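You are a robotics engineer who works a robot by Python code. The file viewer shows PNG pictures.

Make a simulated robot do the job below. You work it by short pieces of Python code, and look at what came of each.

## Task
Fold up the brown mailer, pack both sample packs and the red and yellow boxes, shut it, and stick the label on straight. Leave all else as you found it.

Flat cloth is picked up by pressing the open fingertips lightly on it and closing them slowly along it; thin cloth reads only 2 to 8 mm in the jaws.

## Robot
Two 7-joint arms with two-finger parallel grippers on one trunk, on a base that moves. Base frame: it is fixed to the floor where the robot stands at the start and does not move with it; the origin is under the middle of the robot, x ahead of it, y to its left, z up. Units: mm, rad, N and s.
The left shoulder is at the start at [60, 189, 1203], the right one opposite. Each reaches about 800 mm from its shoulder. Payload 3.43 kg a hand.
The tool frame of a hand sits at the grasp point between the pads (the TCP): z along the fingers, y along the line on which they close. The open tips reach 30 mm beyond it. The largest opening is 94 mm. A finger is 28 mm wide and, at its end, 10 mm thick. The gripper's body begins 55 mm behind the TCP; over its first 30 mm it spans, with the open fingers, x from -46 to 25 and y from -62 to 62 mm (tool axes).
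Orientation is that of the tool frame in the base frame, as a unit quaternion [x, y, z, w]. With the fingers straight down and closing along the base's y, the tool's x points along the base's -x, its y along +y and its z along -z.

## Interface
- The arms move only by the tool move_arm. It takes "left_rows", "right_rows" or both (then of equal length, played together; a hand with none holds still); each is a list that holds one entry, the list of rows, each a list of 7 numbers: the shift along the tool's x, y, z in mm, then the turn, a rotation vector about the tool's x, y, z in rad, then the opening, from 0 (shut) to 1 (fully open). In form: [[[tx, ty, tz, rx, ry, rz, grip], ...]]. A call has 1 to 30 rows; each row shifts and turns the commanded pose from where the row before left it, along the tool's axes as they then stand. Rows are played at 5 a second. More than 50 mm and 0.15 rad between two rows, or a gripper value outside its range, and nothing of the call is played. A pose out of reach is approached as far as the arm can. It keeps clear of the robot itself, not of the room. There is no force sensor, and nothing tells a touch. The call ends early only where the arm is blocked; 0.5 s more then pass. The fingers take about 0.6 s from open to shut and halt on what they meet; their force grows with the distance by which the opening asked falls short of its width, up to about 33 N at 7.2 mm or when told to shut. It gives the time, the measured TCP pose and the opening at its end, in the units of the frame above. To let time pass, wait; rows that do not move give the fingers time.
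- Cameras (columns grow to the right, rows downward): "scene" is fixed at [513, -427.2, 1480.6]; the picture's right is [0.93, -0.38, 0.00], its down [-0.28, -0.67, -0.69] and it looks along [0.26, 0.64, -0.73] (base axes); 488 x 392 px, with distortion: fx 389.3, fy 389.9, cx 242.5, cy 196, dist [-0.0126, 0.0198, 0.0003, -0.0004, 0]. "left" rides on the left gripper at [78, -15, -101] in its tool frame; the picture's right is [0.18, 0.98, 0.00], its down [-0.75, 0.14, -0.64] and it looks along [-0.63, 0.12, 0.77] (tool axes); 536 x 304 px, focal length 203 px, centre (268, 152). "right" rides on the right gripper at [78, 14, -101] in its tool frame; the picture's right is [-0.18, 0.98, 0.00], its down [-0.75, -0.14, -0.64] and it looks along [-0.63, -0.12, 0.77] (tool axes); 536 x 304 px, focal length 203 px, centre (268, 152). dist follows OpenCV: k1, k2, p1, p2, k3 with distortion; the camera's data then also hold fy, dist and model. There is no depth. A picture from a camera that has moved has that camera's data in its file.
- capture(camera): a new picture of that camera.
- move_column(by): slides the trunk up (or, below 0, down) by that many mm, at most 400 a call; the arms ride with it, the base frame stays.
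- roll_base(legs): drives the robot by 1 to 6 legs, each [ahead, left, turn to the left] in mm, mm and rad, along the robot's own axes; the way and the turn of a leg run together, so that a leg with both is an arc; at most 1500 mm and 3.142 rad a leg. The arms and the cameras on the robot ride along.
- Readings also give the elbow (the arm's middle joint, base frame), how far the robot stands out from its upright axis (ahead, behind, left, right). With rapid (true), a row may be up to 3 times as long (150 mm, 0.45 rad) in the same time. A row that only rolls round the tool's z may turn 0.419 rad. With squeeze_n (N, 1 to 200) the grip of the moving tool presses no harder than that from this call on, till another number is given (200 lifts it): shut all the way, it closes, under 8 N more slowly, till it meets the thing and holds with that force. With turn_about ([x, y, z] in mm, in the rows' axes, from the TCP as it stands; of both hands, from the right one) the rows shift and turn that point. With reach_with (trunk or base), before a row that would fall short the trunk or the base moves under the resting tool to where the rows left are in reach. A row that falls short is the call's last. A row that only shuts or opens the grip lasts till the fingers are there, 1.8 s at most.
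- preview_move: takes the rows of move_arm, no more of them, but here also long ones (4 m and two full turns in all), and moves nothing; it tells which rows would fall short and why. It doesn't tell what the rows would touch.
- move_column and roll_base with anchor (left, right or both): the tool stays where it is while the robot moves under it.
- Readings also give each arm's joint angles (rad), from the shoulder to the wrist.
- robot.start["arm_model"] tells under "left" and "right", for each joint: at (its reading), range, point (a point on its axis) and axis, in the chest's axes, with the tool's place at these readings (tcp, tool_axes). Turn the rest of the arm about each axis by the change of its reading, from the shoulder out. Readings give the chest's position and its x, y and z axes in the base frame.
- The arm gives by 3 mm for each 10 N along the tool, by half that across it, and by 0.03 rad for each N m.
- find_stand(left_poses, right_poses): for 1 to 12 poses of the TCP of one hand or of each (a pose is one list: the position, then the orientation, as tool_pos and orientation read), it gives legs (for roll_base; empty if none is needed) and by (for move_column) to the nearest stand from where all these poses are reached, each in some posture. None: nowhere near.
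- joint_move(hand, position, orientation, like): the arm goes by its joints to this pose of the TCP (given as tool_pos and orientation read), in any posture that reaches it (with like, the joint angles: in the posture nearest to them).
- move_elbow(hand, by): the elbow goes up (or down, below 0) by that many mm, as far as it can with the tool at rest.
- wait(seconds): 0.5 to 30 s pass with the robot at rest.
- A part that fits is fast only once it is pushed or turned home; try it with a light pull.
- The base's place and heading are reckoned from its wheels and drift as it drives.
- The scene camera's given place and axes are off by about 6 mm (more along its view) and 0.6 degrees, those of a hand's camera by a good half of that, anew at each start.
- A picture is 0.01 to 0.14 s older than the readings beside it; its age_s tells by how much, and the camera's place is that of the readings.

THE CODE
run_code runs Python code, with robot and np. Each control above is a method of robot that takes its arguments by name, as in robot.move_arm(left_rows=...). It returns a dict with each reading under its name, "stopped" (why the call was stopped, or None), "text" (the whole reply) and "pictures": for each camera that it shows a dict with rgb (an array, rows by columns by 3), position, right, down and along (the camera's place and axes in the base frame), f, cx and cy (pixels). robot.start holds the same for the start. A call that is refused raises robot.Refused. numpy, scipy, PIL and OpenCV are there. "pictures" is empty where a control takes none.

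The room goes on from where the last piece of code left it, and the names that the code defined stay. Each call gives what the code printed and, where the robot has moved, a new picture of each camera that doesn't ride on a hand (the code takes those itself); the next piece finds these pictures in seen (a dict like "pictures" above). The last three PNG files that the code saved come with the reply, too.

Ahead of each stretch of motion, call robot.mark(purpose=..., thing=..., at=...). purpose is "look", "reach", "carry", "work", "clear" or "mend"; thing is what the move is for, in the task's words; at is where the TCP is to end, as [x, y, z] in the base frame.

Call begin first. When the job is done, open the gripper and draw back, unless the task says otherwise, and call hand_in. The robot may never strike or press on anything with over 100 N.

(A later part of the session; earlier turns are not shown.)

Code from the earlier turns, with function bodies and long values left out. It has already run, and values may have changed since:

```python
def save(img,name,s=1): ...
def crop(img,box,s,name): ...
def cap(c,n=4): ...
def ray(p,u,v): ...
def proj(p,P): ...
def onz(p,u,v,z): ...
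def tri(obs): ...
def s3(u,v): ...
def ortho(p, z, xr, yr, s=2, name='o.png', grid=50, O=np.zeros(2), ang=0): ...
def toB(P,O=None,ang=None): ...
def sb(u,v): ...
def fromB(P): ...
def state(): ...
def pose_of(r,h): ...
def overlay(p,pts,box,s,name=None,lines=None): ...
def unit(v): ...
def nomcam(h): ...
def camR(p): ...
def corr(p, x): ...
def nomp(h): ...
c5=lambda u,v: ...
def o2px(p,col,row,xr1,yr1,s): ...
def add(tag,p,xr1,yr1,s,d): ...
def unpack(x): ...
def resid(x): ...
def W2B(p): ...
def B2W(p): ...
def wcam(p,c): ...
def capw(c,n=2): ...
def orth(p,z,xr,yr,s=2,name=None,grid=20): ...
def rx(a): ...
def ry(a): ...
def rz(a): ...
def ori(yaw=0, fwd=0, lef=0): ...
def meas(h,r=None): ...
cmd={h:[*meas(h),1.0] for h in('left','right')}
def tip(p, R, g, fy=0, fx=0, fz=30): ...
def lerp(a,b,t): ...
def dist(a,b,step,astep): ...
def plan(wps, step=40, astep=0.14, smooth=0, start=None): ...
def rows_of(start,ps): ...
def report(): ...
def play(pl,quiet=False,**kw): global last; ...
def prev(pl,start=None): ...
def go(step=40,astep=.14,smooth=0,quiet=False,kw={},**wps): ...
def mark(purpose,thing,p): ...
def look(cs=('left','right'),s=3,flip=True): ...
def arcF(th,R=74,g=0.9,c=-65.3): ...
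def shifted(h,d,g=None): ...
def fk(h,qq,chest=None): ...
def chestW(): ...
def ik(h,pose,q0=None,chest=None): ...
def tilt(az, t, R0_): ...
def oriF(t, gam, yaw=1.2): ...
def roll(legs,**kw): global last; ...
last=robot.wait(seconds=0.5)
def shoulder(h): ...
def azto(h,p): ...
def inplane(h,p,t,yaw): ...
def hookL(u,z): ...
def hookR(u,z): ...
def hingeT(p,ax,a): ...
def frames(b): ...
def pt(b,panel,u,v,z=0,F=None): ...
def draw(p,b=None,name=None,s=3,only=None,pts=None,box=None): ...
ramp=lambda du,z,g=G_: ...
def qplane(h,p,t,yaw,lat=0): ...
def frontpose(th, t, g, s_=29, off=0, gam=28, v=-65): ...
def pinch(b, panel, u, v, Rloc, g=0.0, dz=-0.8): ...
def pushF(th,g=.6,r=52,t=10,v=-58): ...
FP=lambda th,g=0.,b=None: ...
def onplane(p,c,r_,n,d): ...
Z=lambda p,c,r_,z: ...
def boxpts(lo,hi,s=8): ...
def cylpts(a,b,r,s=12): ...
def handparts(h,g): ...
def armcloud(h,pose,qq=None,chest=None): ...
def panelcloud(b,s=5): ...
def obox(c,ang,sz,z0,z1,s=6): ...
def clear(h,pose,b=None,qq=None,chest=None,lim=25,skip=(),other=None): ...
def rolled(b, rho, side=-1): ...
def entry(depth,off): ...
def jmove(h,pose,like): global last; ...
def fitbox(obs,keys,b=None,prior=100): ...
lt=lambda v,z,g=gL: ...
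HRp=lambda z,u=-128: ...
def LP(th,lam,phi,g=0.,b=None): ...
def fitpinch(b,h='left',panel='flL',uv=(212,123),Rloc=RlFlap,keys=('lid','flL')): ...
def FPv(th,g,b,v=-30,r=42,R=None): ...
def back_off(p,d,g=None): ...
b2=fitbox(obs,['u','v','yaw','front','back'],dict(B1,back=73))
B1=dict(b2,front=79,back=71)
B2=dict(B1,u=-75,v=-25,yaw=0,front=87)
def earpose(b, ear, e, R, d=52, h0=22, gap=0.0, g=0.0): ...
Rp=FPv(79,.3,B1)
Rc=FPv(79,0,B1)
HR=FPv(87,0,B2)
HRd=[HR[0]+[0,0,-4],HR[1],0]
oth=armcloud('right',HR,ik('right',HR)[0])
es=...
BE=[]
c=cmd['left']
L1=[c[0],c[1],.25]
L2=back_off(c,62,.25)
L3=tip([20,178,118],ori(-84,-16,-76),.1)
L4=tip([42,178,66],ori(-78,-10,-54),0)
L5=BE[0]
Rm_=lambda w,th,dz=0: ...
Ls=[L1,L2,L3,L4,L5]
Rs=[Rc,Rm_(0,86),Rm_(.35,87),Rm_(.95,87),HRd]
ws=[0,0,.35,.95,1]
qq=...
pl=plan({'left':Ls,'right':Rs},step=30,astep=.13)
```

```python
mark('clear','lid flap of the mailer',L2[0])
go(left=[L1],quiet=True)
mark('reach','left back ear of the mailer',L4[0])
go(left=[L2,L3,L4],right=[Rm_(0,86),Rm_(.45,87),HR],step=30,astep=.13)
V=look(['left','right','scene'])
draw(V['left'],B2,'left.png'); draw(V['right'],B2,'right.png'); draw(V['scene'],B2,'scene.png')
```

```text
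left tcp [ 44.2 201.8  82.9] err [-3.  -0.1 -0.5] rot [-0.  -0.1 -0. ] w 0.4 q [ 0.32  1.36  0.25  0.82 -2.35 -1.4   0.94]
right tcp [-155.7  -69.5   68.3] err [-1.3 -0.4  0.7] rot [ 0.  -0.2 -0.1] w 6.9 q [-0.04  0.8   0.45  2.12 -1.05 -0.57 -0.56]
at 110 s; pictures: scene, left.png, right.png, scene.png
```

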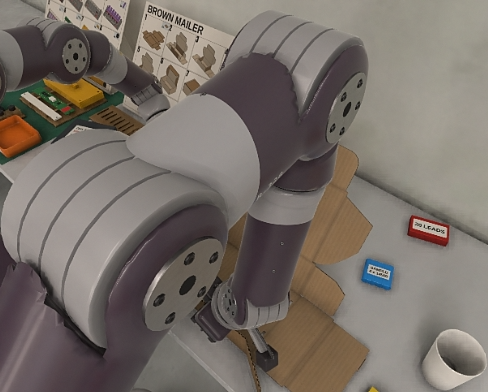

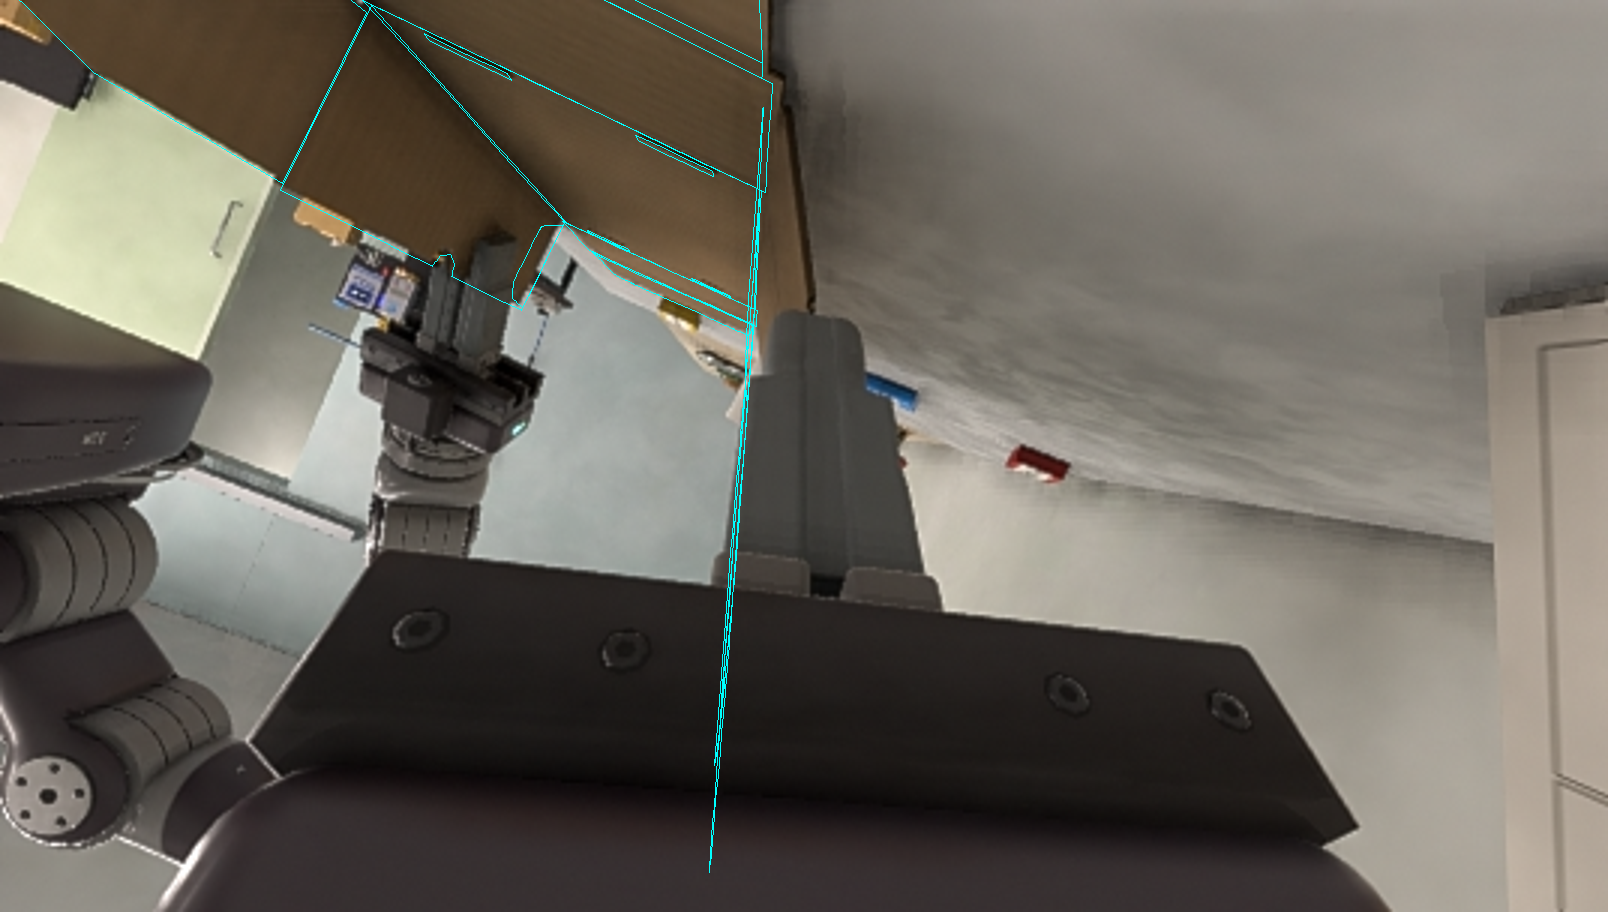

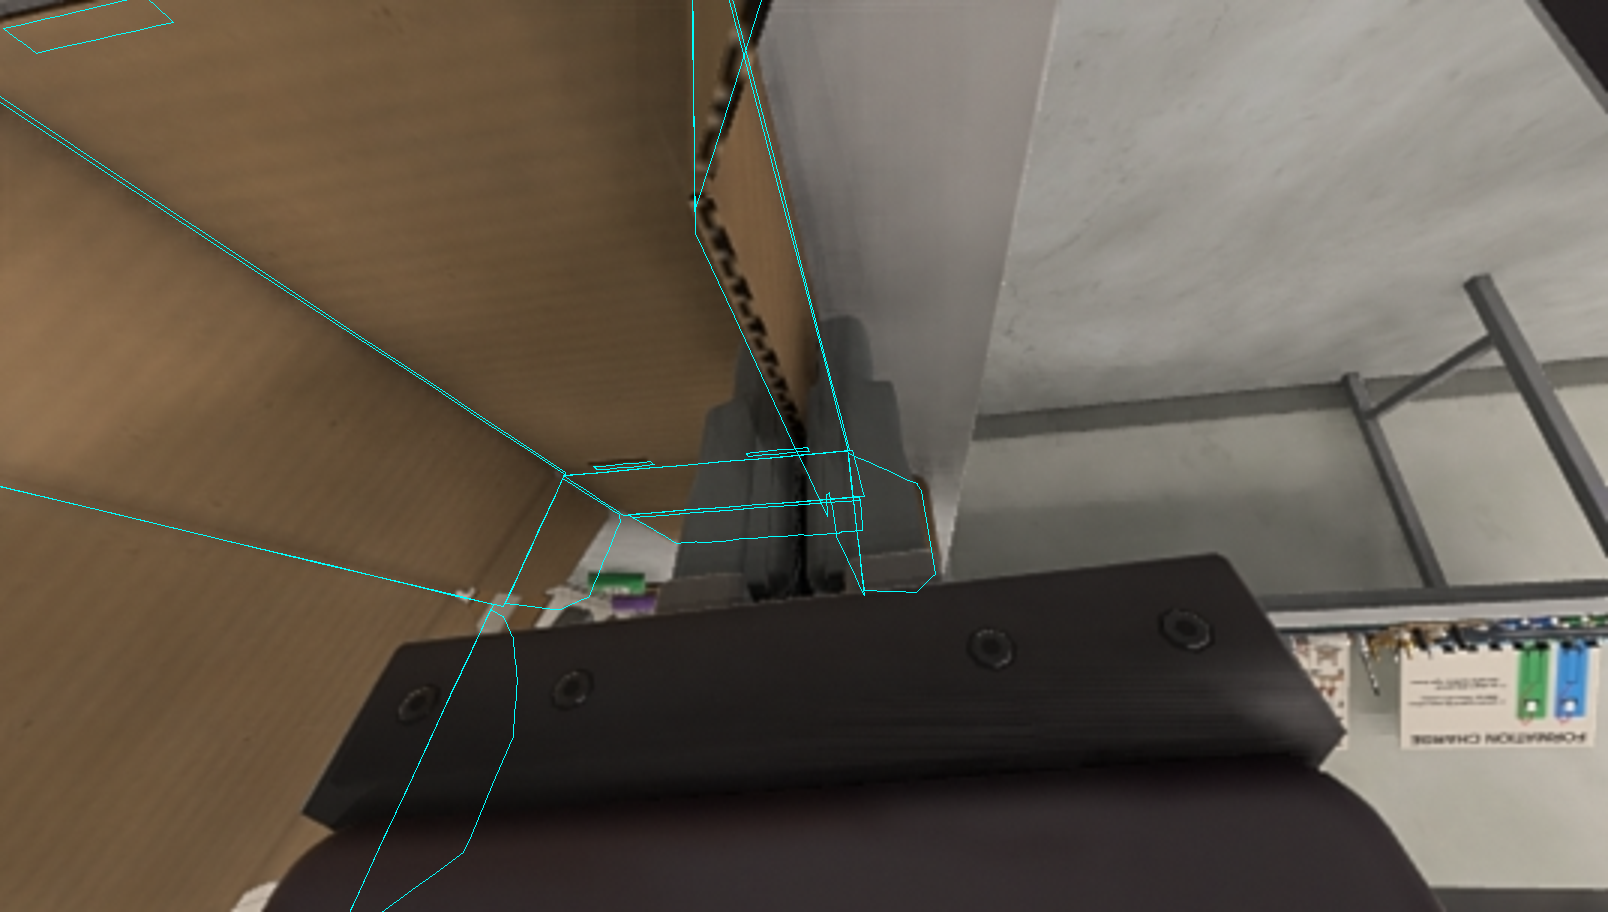

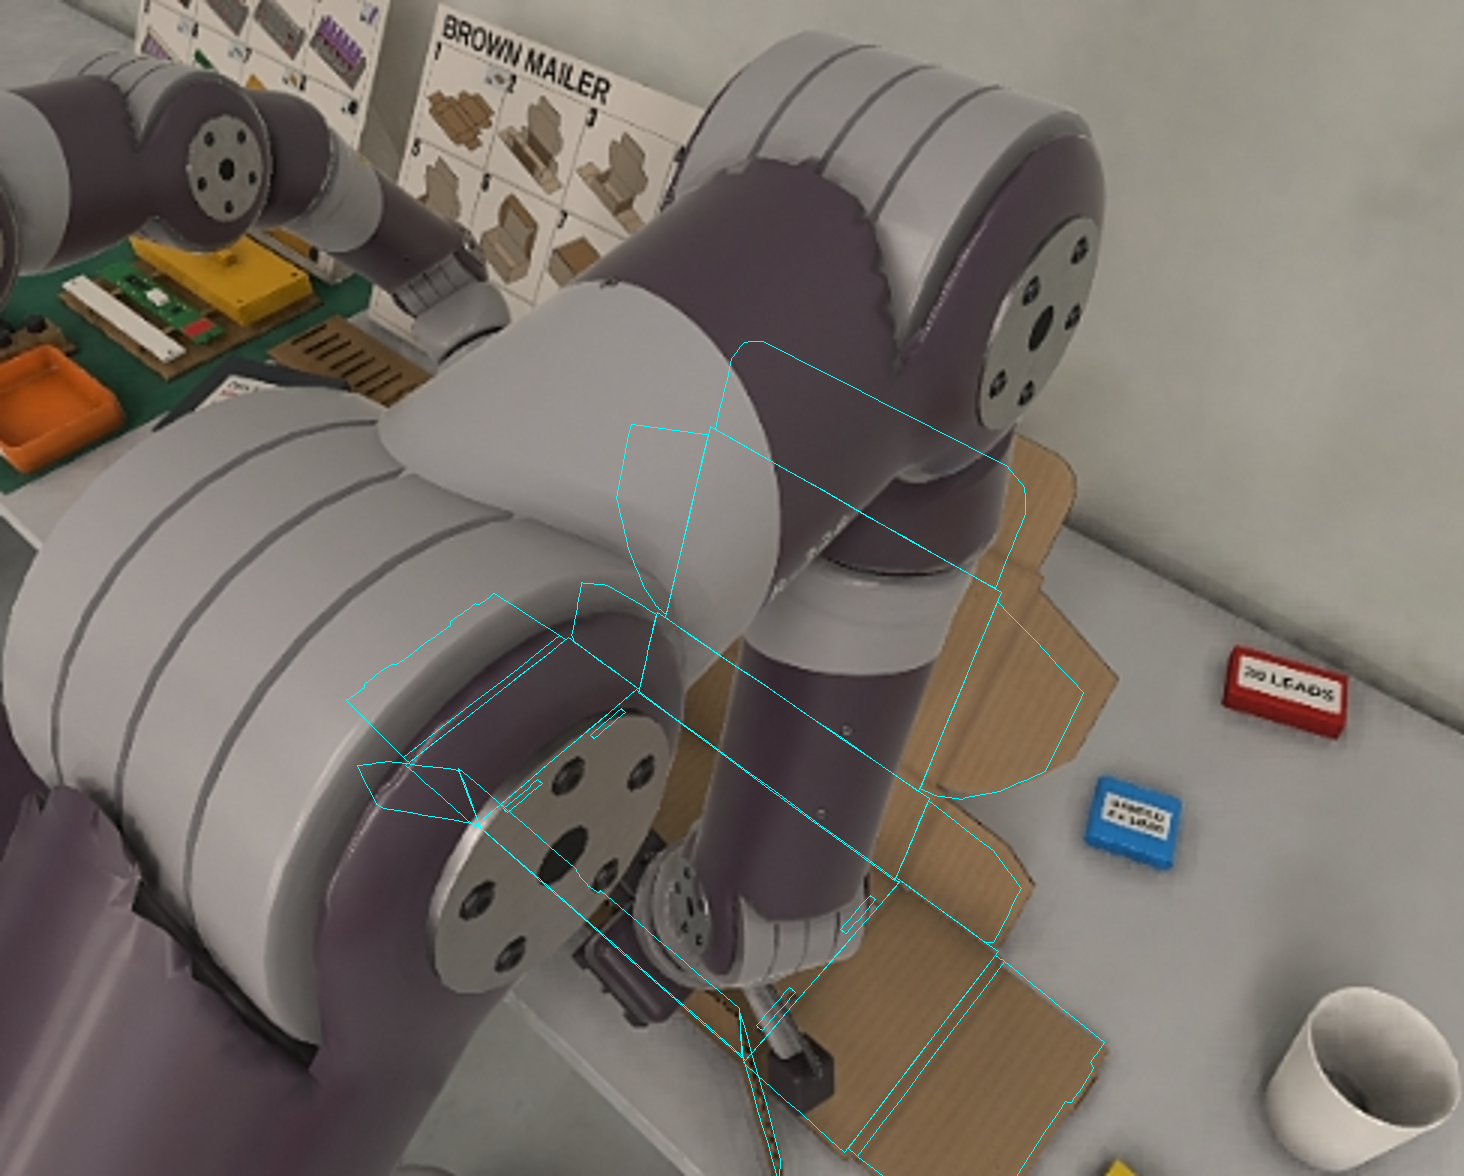

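```python
obs=[(V['scene'],'flR',269,-170,1117,678),(V['scene'],'flR',212,-170,1078,755),(V['scene'],'beR',131,-187,1035,882),(V['scene'],'inR',70.6,-268.5,1106,1046),(V['scene'],'lid',297,-107,1044,577),
(V['left'],'beL',81,185,788,107),(V['left'],'beL',131,187,815,298),(V['left'],'outL',77.5,191.5,783,75),(V['left'],'front',-149,115,276,178),(V['left'],'bot',-75.8,-118,563,222),(V['right'],'back',148.5,115,468,595),(V['right'],'bot',75.8,118,562,472)]
b3=fitbox(obs,['u','v','yaw','back','lid','beL'],B2)
draw(V['left'],b3,'left.png'); draw(V['right'],b3,'right.png')
print(clear('left',cmd['left'],b3))
```

```text
{'u': -75.7, 'v': -24.0, 'yaw': -0.6, 'back': 56.0, 'lid': -3.2, 'beL': -2.8} res px [ 0.1 -2.2 -3.  -0.2 -2.2  0.1 -1.7  0.2  0.6 -0.6 -1.2  1.7  1.3 -0.2 -1.8  3.6  0.7  3.6 -0.3 -0.3  2.  -1.   1.4  1.3]
at 110 s; pictures: left.png, right.png
```

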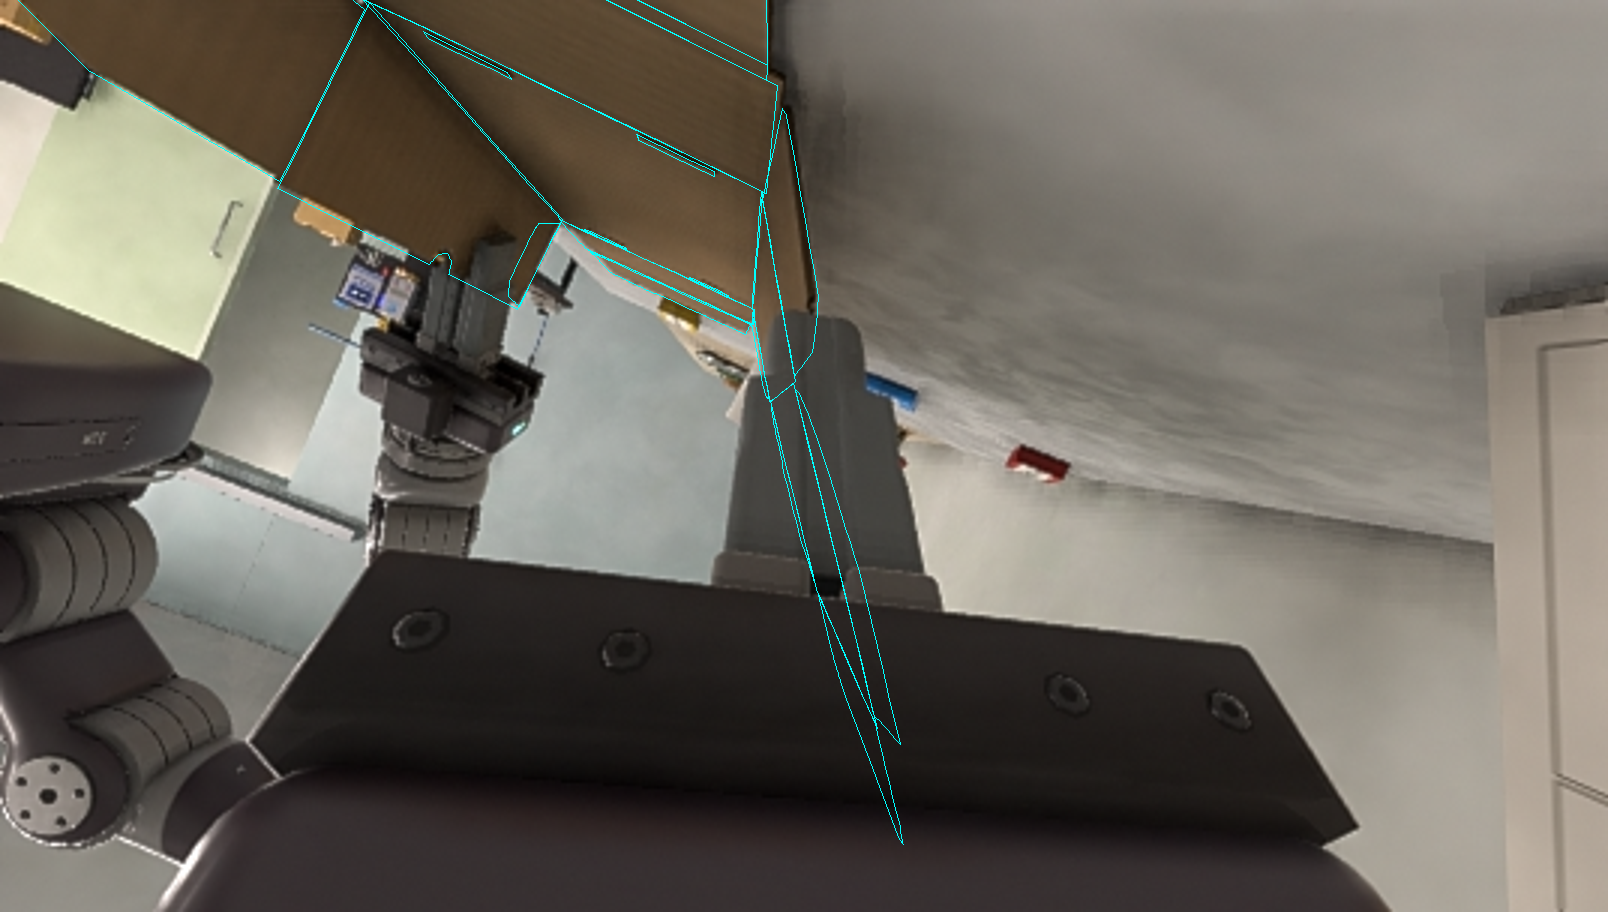

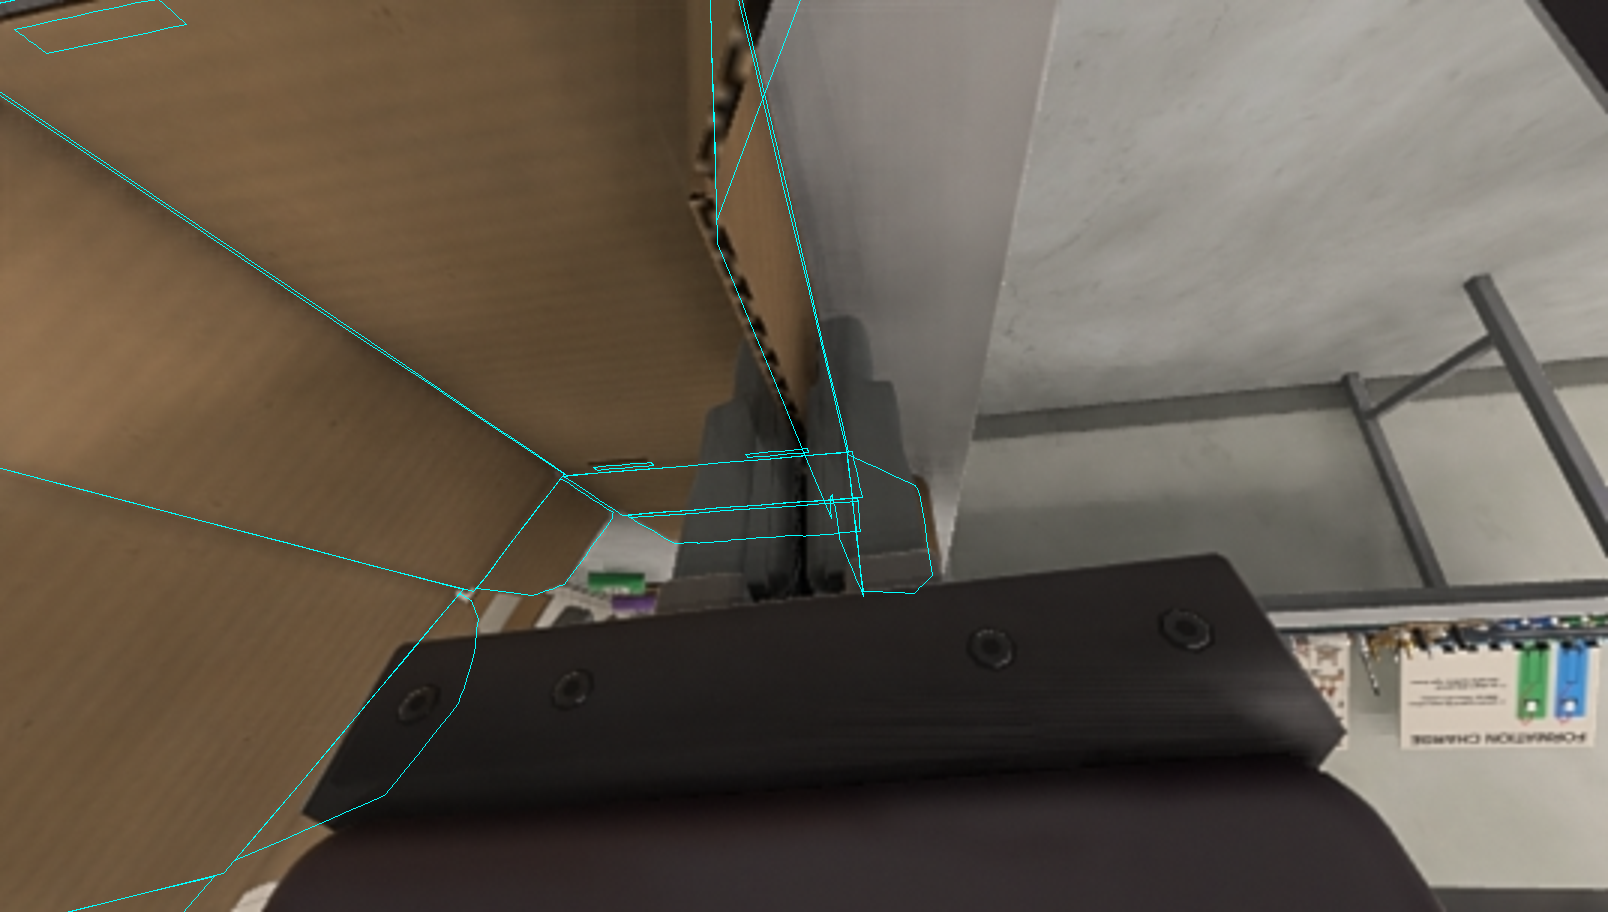

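```python
B2=dict(B2,u=-75.5,v=-24.5,yaw=-.3,back=56,lid=-3,feL=-34)
es=[(-3,56,ori(-76,-12,-50),10,48),(0,58,ori(-73,-12,-46),0,40),(25,62,ori(-65,-8,-43),0,32),(50,62,ori(-55,-5,-40),0,26),(75,59,ori(-45,-2,-35),0,22),(100,55,ori(-35,0,-31),0,20),(125,52,ori(-25,3,-28),0,20),(145,49,ori(-15,6,-27),0,20),(165,47,ori(-6,8,-27),0,20)]
qq=last['left_joint angles']; BE=[]
for e,bk,R,gap,h0 in es:
    p,bb=earpose(dict(B2,back=bk),'beL',e,R,gap=gap,h0=h0,d=53); BE.append(p); qq,er=ik('left',p,qq)
    print(e,(p[0]+R[:,2]*30).round(),qq.round(2),round(er,1),clear('left',p,bb,qq,other=oth))
L4b=tip([54,168,44],ori(-77,-11,-52),0)
for t in (.3,.6,1): print(clear('left',lerp(cmd['left'],L4b,t),B2))
print(clear('left',lerp(L4b,BE[0],.5),B2))
pl=plan({'left':[L4b]+BE,'right':[HRd]*10},step=22,astep=.12); r=prev(pl)
```

```text
-3 [ 50. 142.  24.] [ 0.23  1.54  0.16  0.67 -2.37 -1.37  1.09] 0.0 finger-table 12, finger-beL 3
0 [ 34. 143.  26.] [ 0.21  1.38  0.25  0.84 -2.39 -1.24  1.1 ] 0.0 finger-beL 1
25 [  8. 144.  32.] [ 0.22  1.17  0.39  1.09 -2.33 -1.04  1.11] 0.0 finger-beL 1, finger-outL 22
50 [-14. 136.  36.] [ 0.2   1.01  0.48  1.27 -2.23 -0.89  1.18] 0.0 finger-beL 2
75 [-28. 120.  42.] [ 0.14  0.88  0.54  1.43 -2.11 -0.72  1.28] 0.0 finger-beL 3
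100 [-33.  96.  47.] [ 0.04  0.81  0.56  1.51 -2.   -0.6   1.43] 0.0 finger-beL 3
125 [-27.  71.  47.] [-0.05  0.78  0.57  1.55 -1.86 -0.51  1.55] 0.0 finger-beL 3
145 [-16.  53.  40.] [-0.11  0.79  0.59  1.52 -1.71 -0.46  1.65] 0.0 finger-beL 2
165 [-4. 42. 31.] [-0.14  0.83  0.58  1.49 -1.62 -0.44  1.75] 0.0 finger-bot 25, finger-back 13, finger-beL 3
finger-beL 21
finger-beL 16
finger-beL 14
finger-beL 10
15 rows: every row is in reach
at 110 s; pictures: scene
```

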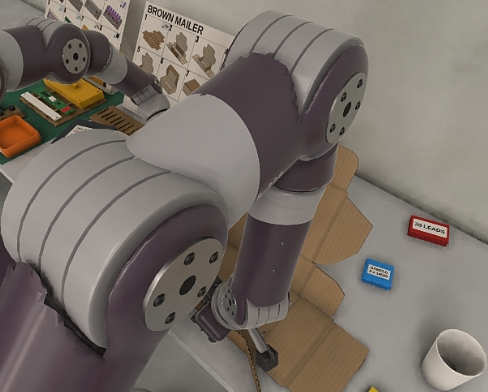

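```python
mark('work','left back ear of the mailer',BE[-1][0])
play(pl)
V=look(['left','right'])
bb=dict(B2,back=47,beL=165)
draw(V['left'],bb,'left.png'); draw(V['right'],bb,'right.png')
```

```text
left tcp [-9.5 53.9 58.1] err [-1.5 -1.4  0.9] rot [-0.1  0.1  0. ] w 0.4 q [-0.14  0.82  0.59  1.49 -1.6  -0.44  1.73]
right tcp [-155.3  -69.9   68. ] err [-0.9 -0.8  4.4] rot [ 0.2 -0.2 -0.3] w 6.9 q [-0.04  0.81  0.45  2.12 -1.05 -0.57 -0.56]
at 114 s; pictures: scene, left.png, right.png
```

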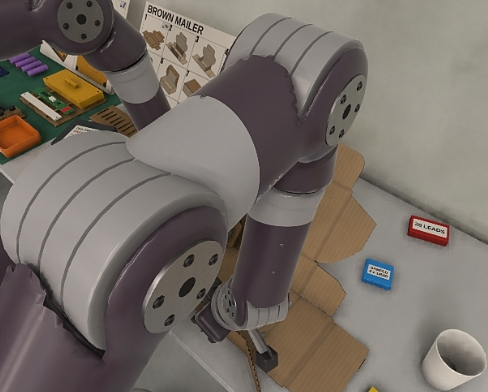

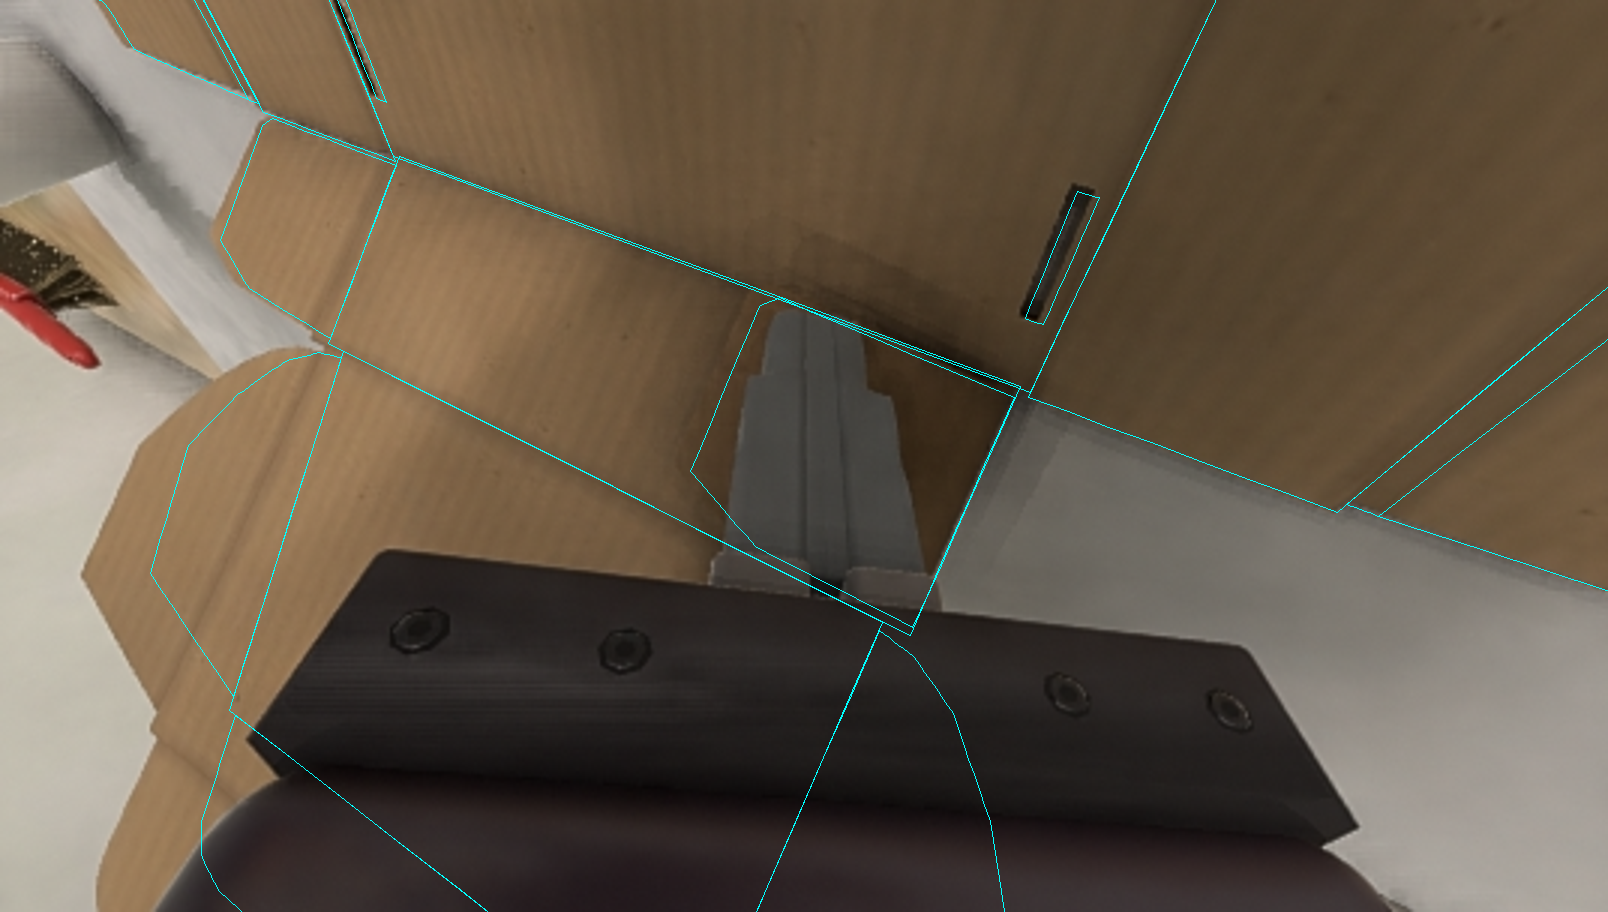

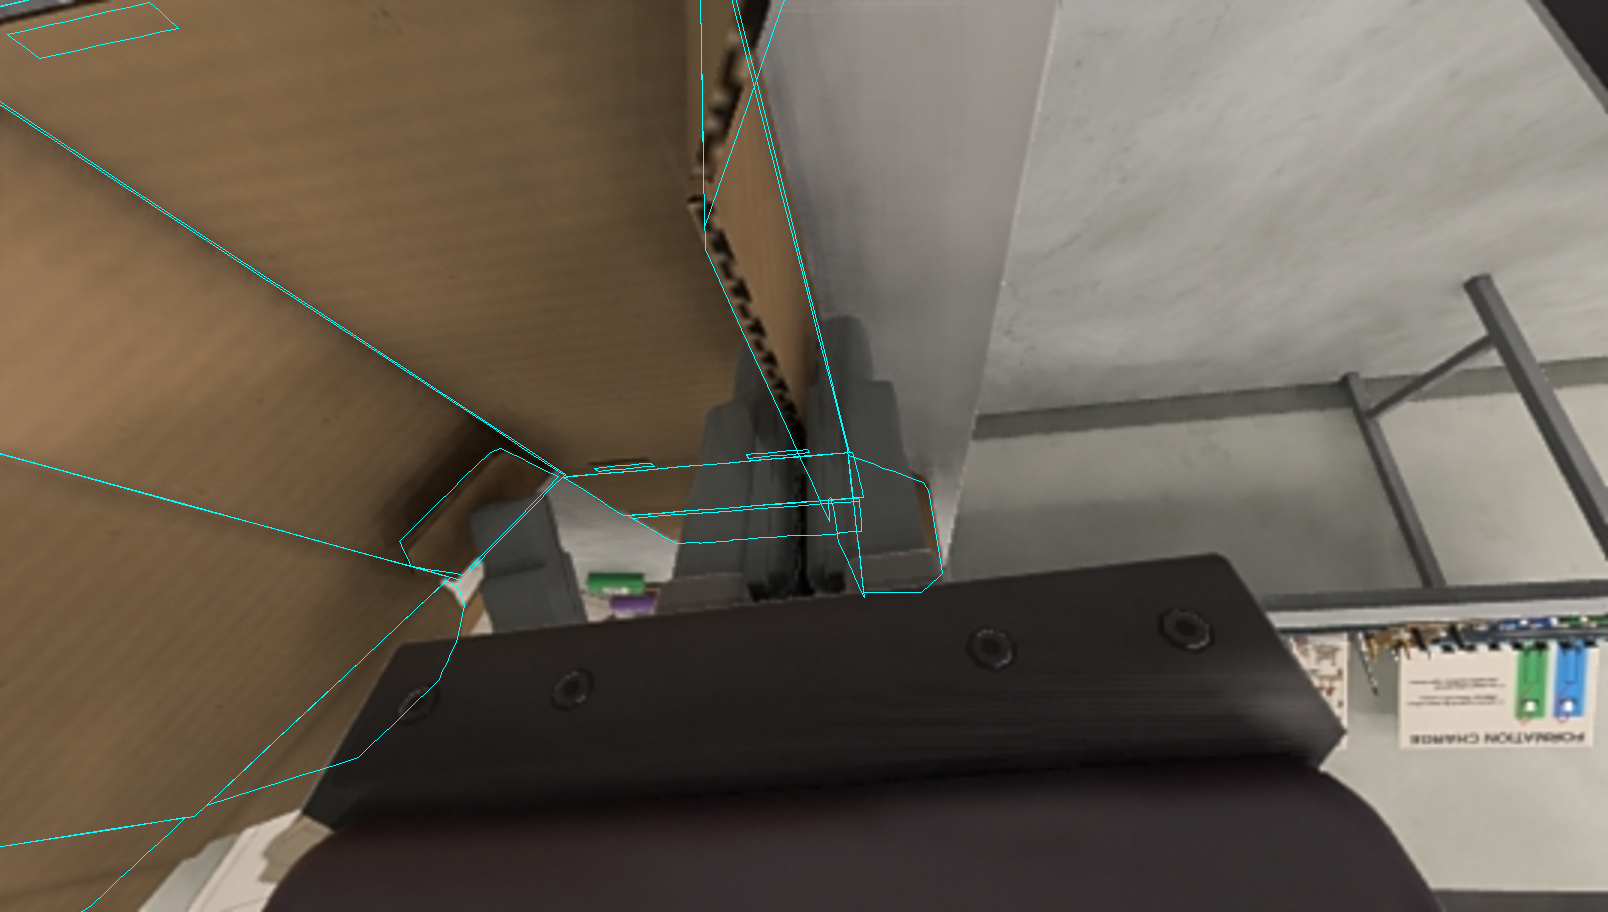

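```python
B2=dict(B2,back=55,beL=88)
es=[(-34,ori(10,18,-24),12,34),(-34,ori(10,18,-24),0,32),(0,ori(10,14,-25),0,32),(30,ori(8,11,-25),0,32),(60,ori(6,8,-25),0,32),(90,ori(4,5,-25),0,32),(120,ori(2,2,-25),0,32),(145,ori(0,0,-25),0,32),(163,ori(0,0,-25),0,32)]
T1=tip([-28,48,52],ori(-4,9,-27),0); T2=tip([-70,70,88],ori(0,11,-26),0); T3=tip([-160,108,100],ori(6,15,-25),0); T4=tip([-200,116,78],ori(10,18,-24),0)
qq=last['left_joint angles']; FE=[]
for p in (T1,T2,T3,T4):
    qq,er=ik('left',p,qq); print(qq.round(2),round(er,1),clear('left',p,B2,qq,other=oth))
for e,R,gap,h0 in es:
    p,bb=earpose(B2,'feL',e,R,gap=gap,h0=h0,d=52); FE.append(p); qq,er=ik('left',p,qq)
    print(e,(p[0]+R[:,2]*30).round(),qq.round(2),round(er,1),clear('left',p,bb,qq,other=oth,lim=35))
pl=plan({'left':[T1,T2,T3,T4,FE[0]]},step=35,astep=.13,smooth=1); r=prev(pl)
print([clear('left',p,B2,lim=15) for p in pl['left']])
pl2=plan({'left':[T1,T2,T3,T4]+FE},step=25,astep=.13); r=prev(pl2)
```

```text
[-0.14  0.68  0.68  1.57 -1.49 -0.44  1.65] 0.0 finger-beL 9
[-0.11  0.41  0.84  1.74 -1.33 -0.43  1.52] 0.0 
[ 0.   -0.    1.21  1.95 -0.99 -0.51  1.15] 0.0 
[ 0.03 -0.12  1.45  1.95 -0.75 -0.61  0.94] 0.0 finger-feL 14
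-34 [-206.  117.   30.] [ 0.04  0.03  1.61  1.72 -0.69 -0.68  0.85] 0.0 finger-feL 12
-34 [-196.  124.   29.] [ 0.08  0.07  1.58  1.7  -0.74 -0.65  0.86] 0.0 finger-feL 1
0 [-169.  143.   30.] [ 0.19  0.23  1.37  1.68 -1.01 -0.56  1.02] 0.0 finger-feL 3, finger-outL 29, finger-spL 32
30 [-142.  145.   32.] [ 0.17  0.35  1.19  1.67 -1.18 -0.5   1.18] 0.0 finger-feL 2, finger-outL 27, finger-spL 31, finger-inL 34
60 [-115.  130.   33.] [ 0.1   0.47  1.01  1.67 -1.33 -0.46  1.37] 0.0 finger-feL 3, finger-outL 29
90 [-100.  104.   34.] [-0.    0.57  0.86  1.67 -1.44 -0.44  1.54] 0.0 finger-bot 34, finger-feL 3, finger-beL 33, finger-outL 30
120 [-99.  79.  34.] [-0.08  0.63  0.76  1.69 -1.53 -0.43  1.67] 0.0 finger-bot 30, finger-feL 2, finger-beL 32, finger-outL 31
145 [-108.   58.   33.] [-0.15  0.65  0.74  1.69 -1.54 -0.43  1.71] 0.0 finger-bot 30, finger-front 31, finger-feL 3
163 [-121.   46.   33.] [-0.19  0.61  0.81  1.69 -1.46 -0.43  1.66] 0.0 finger-bot 29, finger-front 18, finger-feL 2, body-front 31, body-feL 34
9 rows: left hand would fall short: row 7 (row 7: the arm would meet the robot's body; short by 10.0 mm and 0.017 rad; the last pose is in reach with the trunk moved by 50.0 mm; with reach_with the robot looks for a place from which the rows are in reach)
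['finger-beL 8', 'finger-beL 13', '', '', '', '', '', 'finger-feL 10', 'finger-feL 12']
20 rows: left hand would fall short: row 9, 10 (row 9: the arm would meet the robot's body; short by 12.0 mm and 0.017 rad; another posture of the arm reaches the last pose; with reach_with the robot looks for a place from which the rows are in reach)
at 114 s; pictures: scene
```

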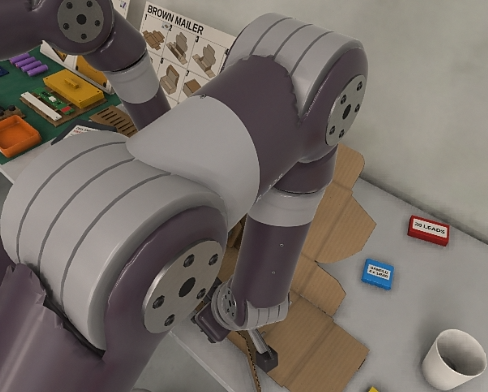

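```python
es=[(-34,ori(-34,8,-20),13,34),(-34,ori(-34,8,-20),2,32),(0,ori(-30,7,-23),0,32),(30,ori(-24,6,-25),0,32),(60,ori(-18,5,-25),0,32),(90,ori(-12,3,-25),0,32),(120,ori(-6,1,-25),0,32),(145,ori(-2,0,-25),0,32),(163,ori(0,0,-25),0,32)]
T1=tip([-28,48,52],ori(-9,8,-27),0); T2=tip([-70,70,88],ori(-16,8,-25),0); T3=tip([-160,108,102],ori(-27,8,-22),0); T4=tip([-203,114,80],ori(-33,8,-20),0)
qq=last['left_joint angles']; FE=[]
for e,R,gap,h0 in es:
    p,bb=earpose(B2,'feL',e,R,gap=gap,h0=h0,d=52); FE.append(p); qq,er=ik('left',p,qq)
    print(e,(p[0]+R[:,2]*30).round(),qq.round(2),round(er,1),clear('left',p,bb,qq,other=oth,lim=35))
pl=plan({'left':[T1,T2,T3,T4,FE[0]]},step=35,astep=.13,smooth=1); r=prev(pl)
print([clear('left',p,B2,lim=15) for p in pl['left']])
pl2=plan({'left':[T1,T2,T3,T4]+FE},step=25,astep=.13); r=prev(pl2)
```

```text
-34 [-206.  118.   30.] [-0.04 -0.09  1.64  1.61 -1.09 -0.38  0.56] 0.0 finger-feL 6
-34 [-197.  124.   29.] [ 0.   -0.04  1.6   1.59 -1.14 -0.38  0.57] 0.0 finger-feL 1
0 [-171.  143.   30.] [ 0.14  0.18  1.39  1.6  -1.36 -0.42  0.71] 0.0 finger-feL 1, finger-outL 31
30 [-140.  144.   32.] [ 0.16  0.36  1.18  1.6  -1.49 -0.45  0.94] 0.0 finger-feL 2, finger-outL 26, finger-spL 28, finger-inL 31
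60 [-116.  132.   33.] [ 0.1   0.46  1.02  1.61 -1.55 -0.44  1.17] 0.0 finger-feL 3, finger-outL 27
90 [-100.  104.   34.] [ 0.    0.56  0.88  1.63 -1.59 -0.44  1.41] 0.0 finger-feL 3, finger-beL 35, finger-outL 29
120 [-99.  79.  34.] [-0.08  0.62  0.78  1.66 -1.61 -0.43  1.61] 0.0 finger-bot 30, finger-feL 3, finger-beL 31, finger-outL 30
145 [-108.   59.   33.] [-0.15  0.63  0.77  1.67 -1.56 -0.43  1.69] 0.0 finger-bot 30, finger-front 31, finger-feL 2
163 [-121.   46.   33.] [-0.19  0.59  0.83  1.68 -1.47 -0.43  1.68] 0.0 finger-bot 29, finger-front 18, finger-feL 2, body-front 31, body-feL 34
9 rows: every row is in reach
['finger-beL 9', 'finger-beL 14', '', '', '', '', '', 'finger-feL 13', 'finger-feL 6']
20 rows: every row is in reach
at 114 s; pictures: scene
```

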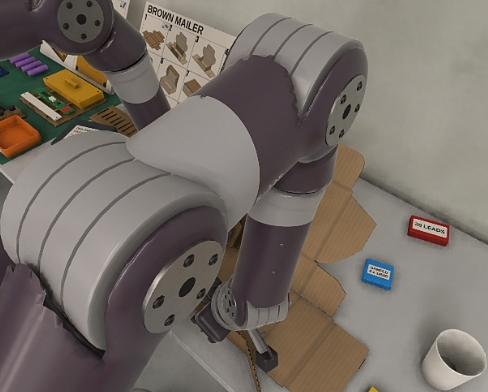

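```python
mark('reach','left front ear of the mailer',FE[0][0])
play({'left':pl['left'][:6]})
V=look(['left','right'])
draw(V['left'],B2,'left.png'); draw(V['right'],B2,'right.png')
```

```text
left tcp [-167.4  116.3  125.4] err [-3.1 -0.7  0.7] rot [-0.2  0.2  0.1] w 0.4 q [-0.04  0.03  1.14  1.9  -1.31 -0.39  0.92]
right tcp [-155.5  -70.    68. ] err [-1.1 -0.9  4.4] rot [ 0.2 -0.2 -0.1] w 6.9 q [-0.03  0.81  0.45  2.12 -1.05 -0.57 -0.56]
at 115 s; pictures: scene, left.png, right.png
```

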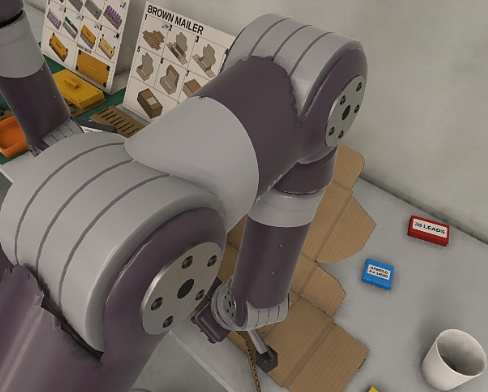

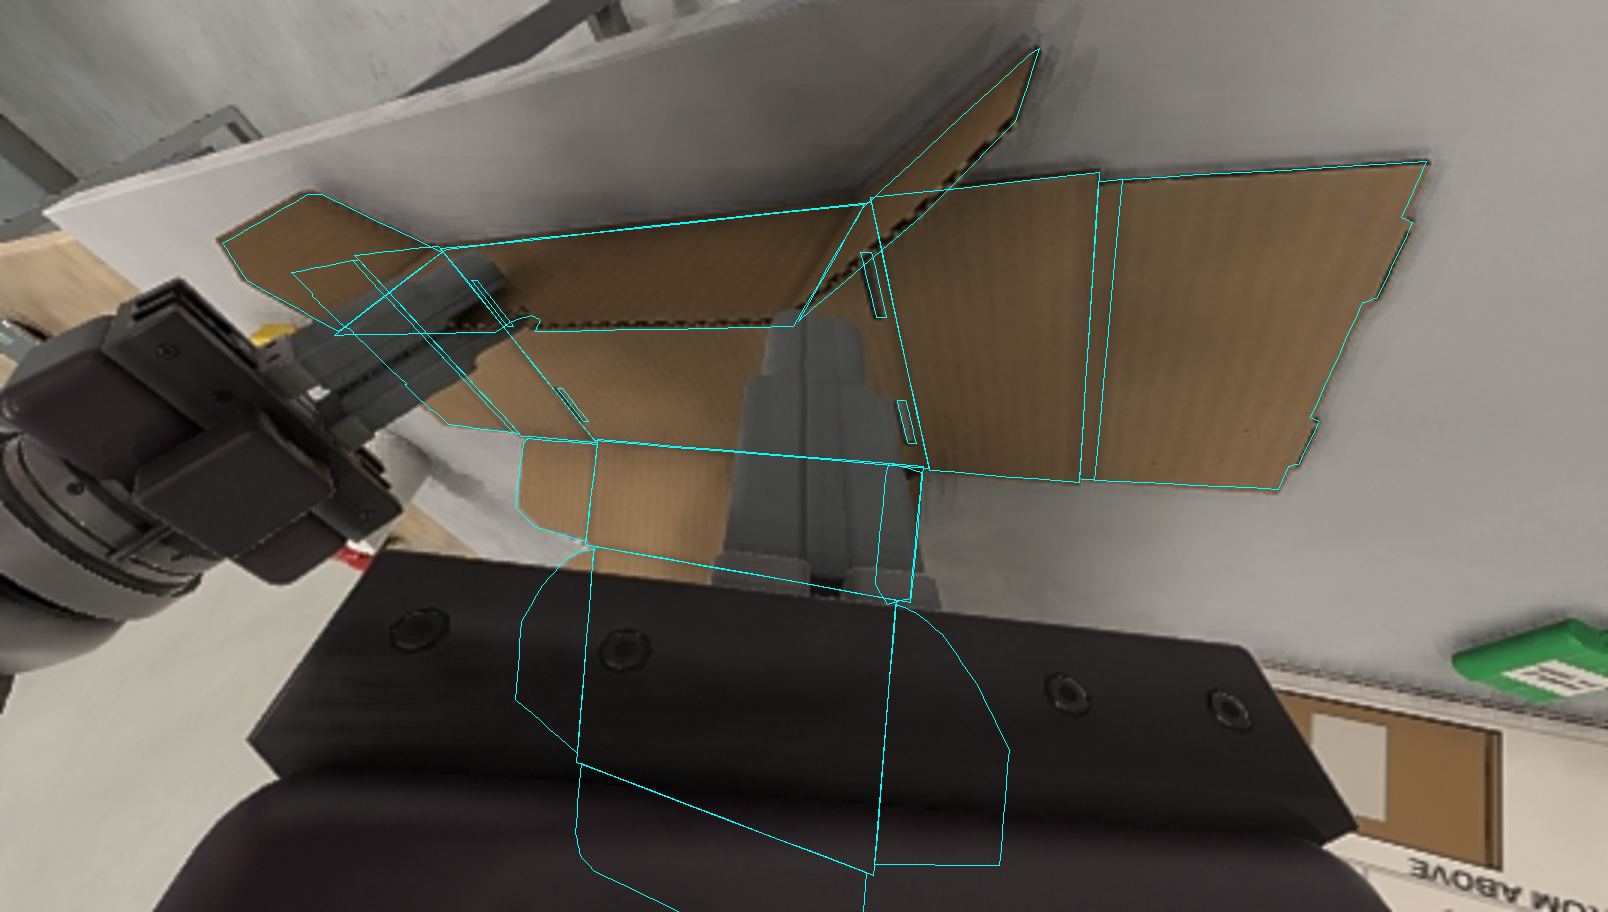

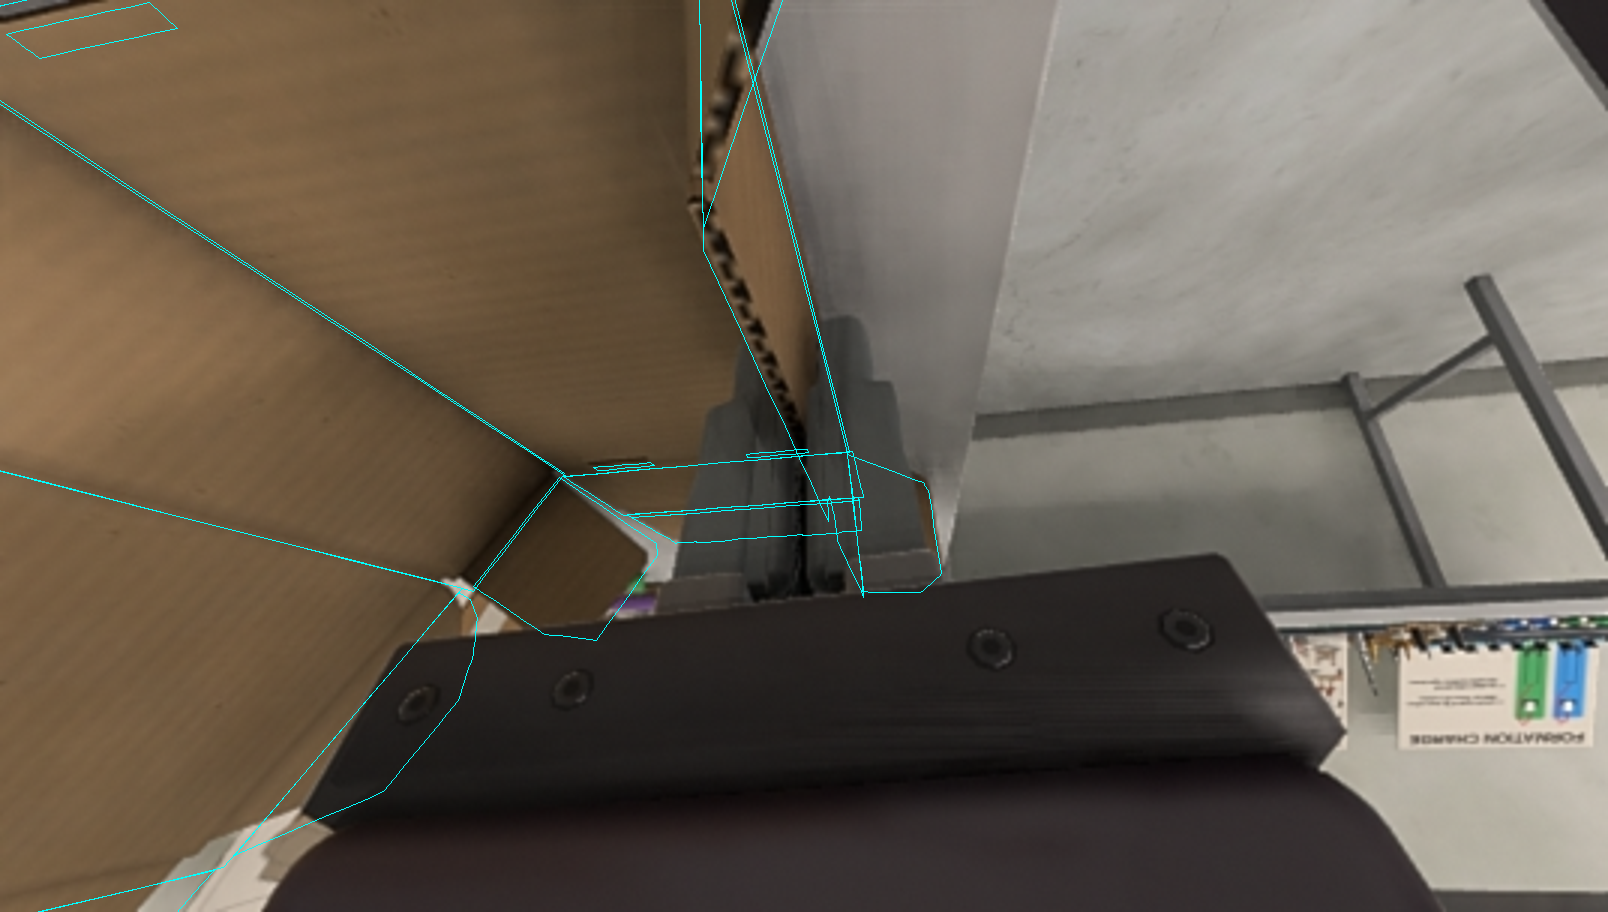

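```python
p0,_=earpose(B2,'feL',-34,es[0][1],gap=16,h0=36,d=52)
pl=plan({'left':[T4,p0]+FE[1:]},step=24,astep=.13); r=prev(pl)
mark('work','left front ear of the mailer',FE[-1][0])
play(pl)
V=look(['left','right'])
bb=dict(B2,back=52,feL=163)
draw(V['left'],bb,'left.png'); draw(V['right'],bb,'right.png')
```

```text
13 rows: every row is in reach
left tcp [-122.8   57.7   61.8] err [-1.9 -1.1  1.8] rot [-0.3  0.1  0.1] w 0.4 q [-0.19  0.7   0.67  1.79 -1.32 -0.44  1.52]
right tcp [-155.3  -70.3   68. ] err [-0.9 -1.2  4.4] rot [ 0.2 -0.1 -0.3] w 6.9 q [-0.03  0.82  0.46  2.1  -1.04 -0.58 -0.57]
at 118 s; pictures: scene, left.png, right.png
```

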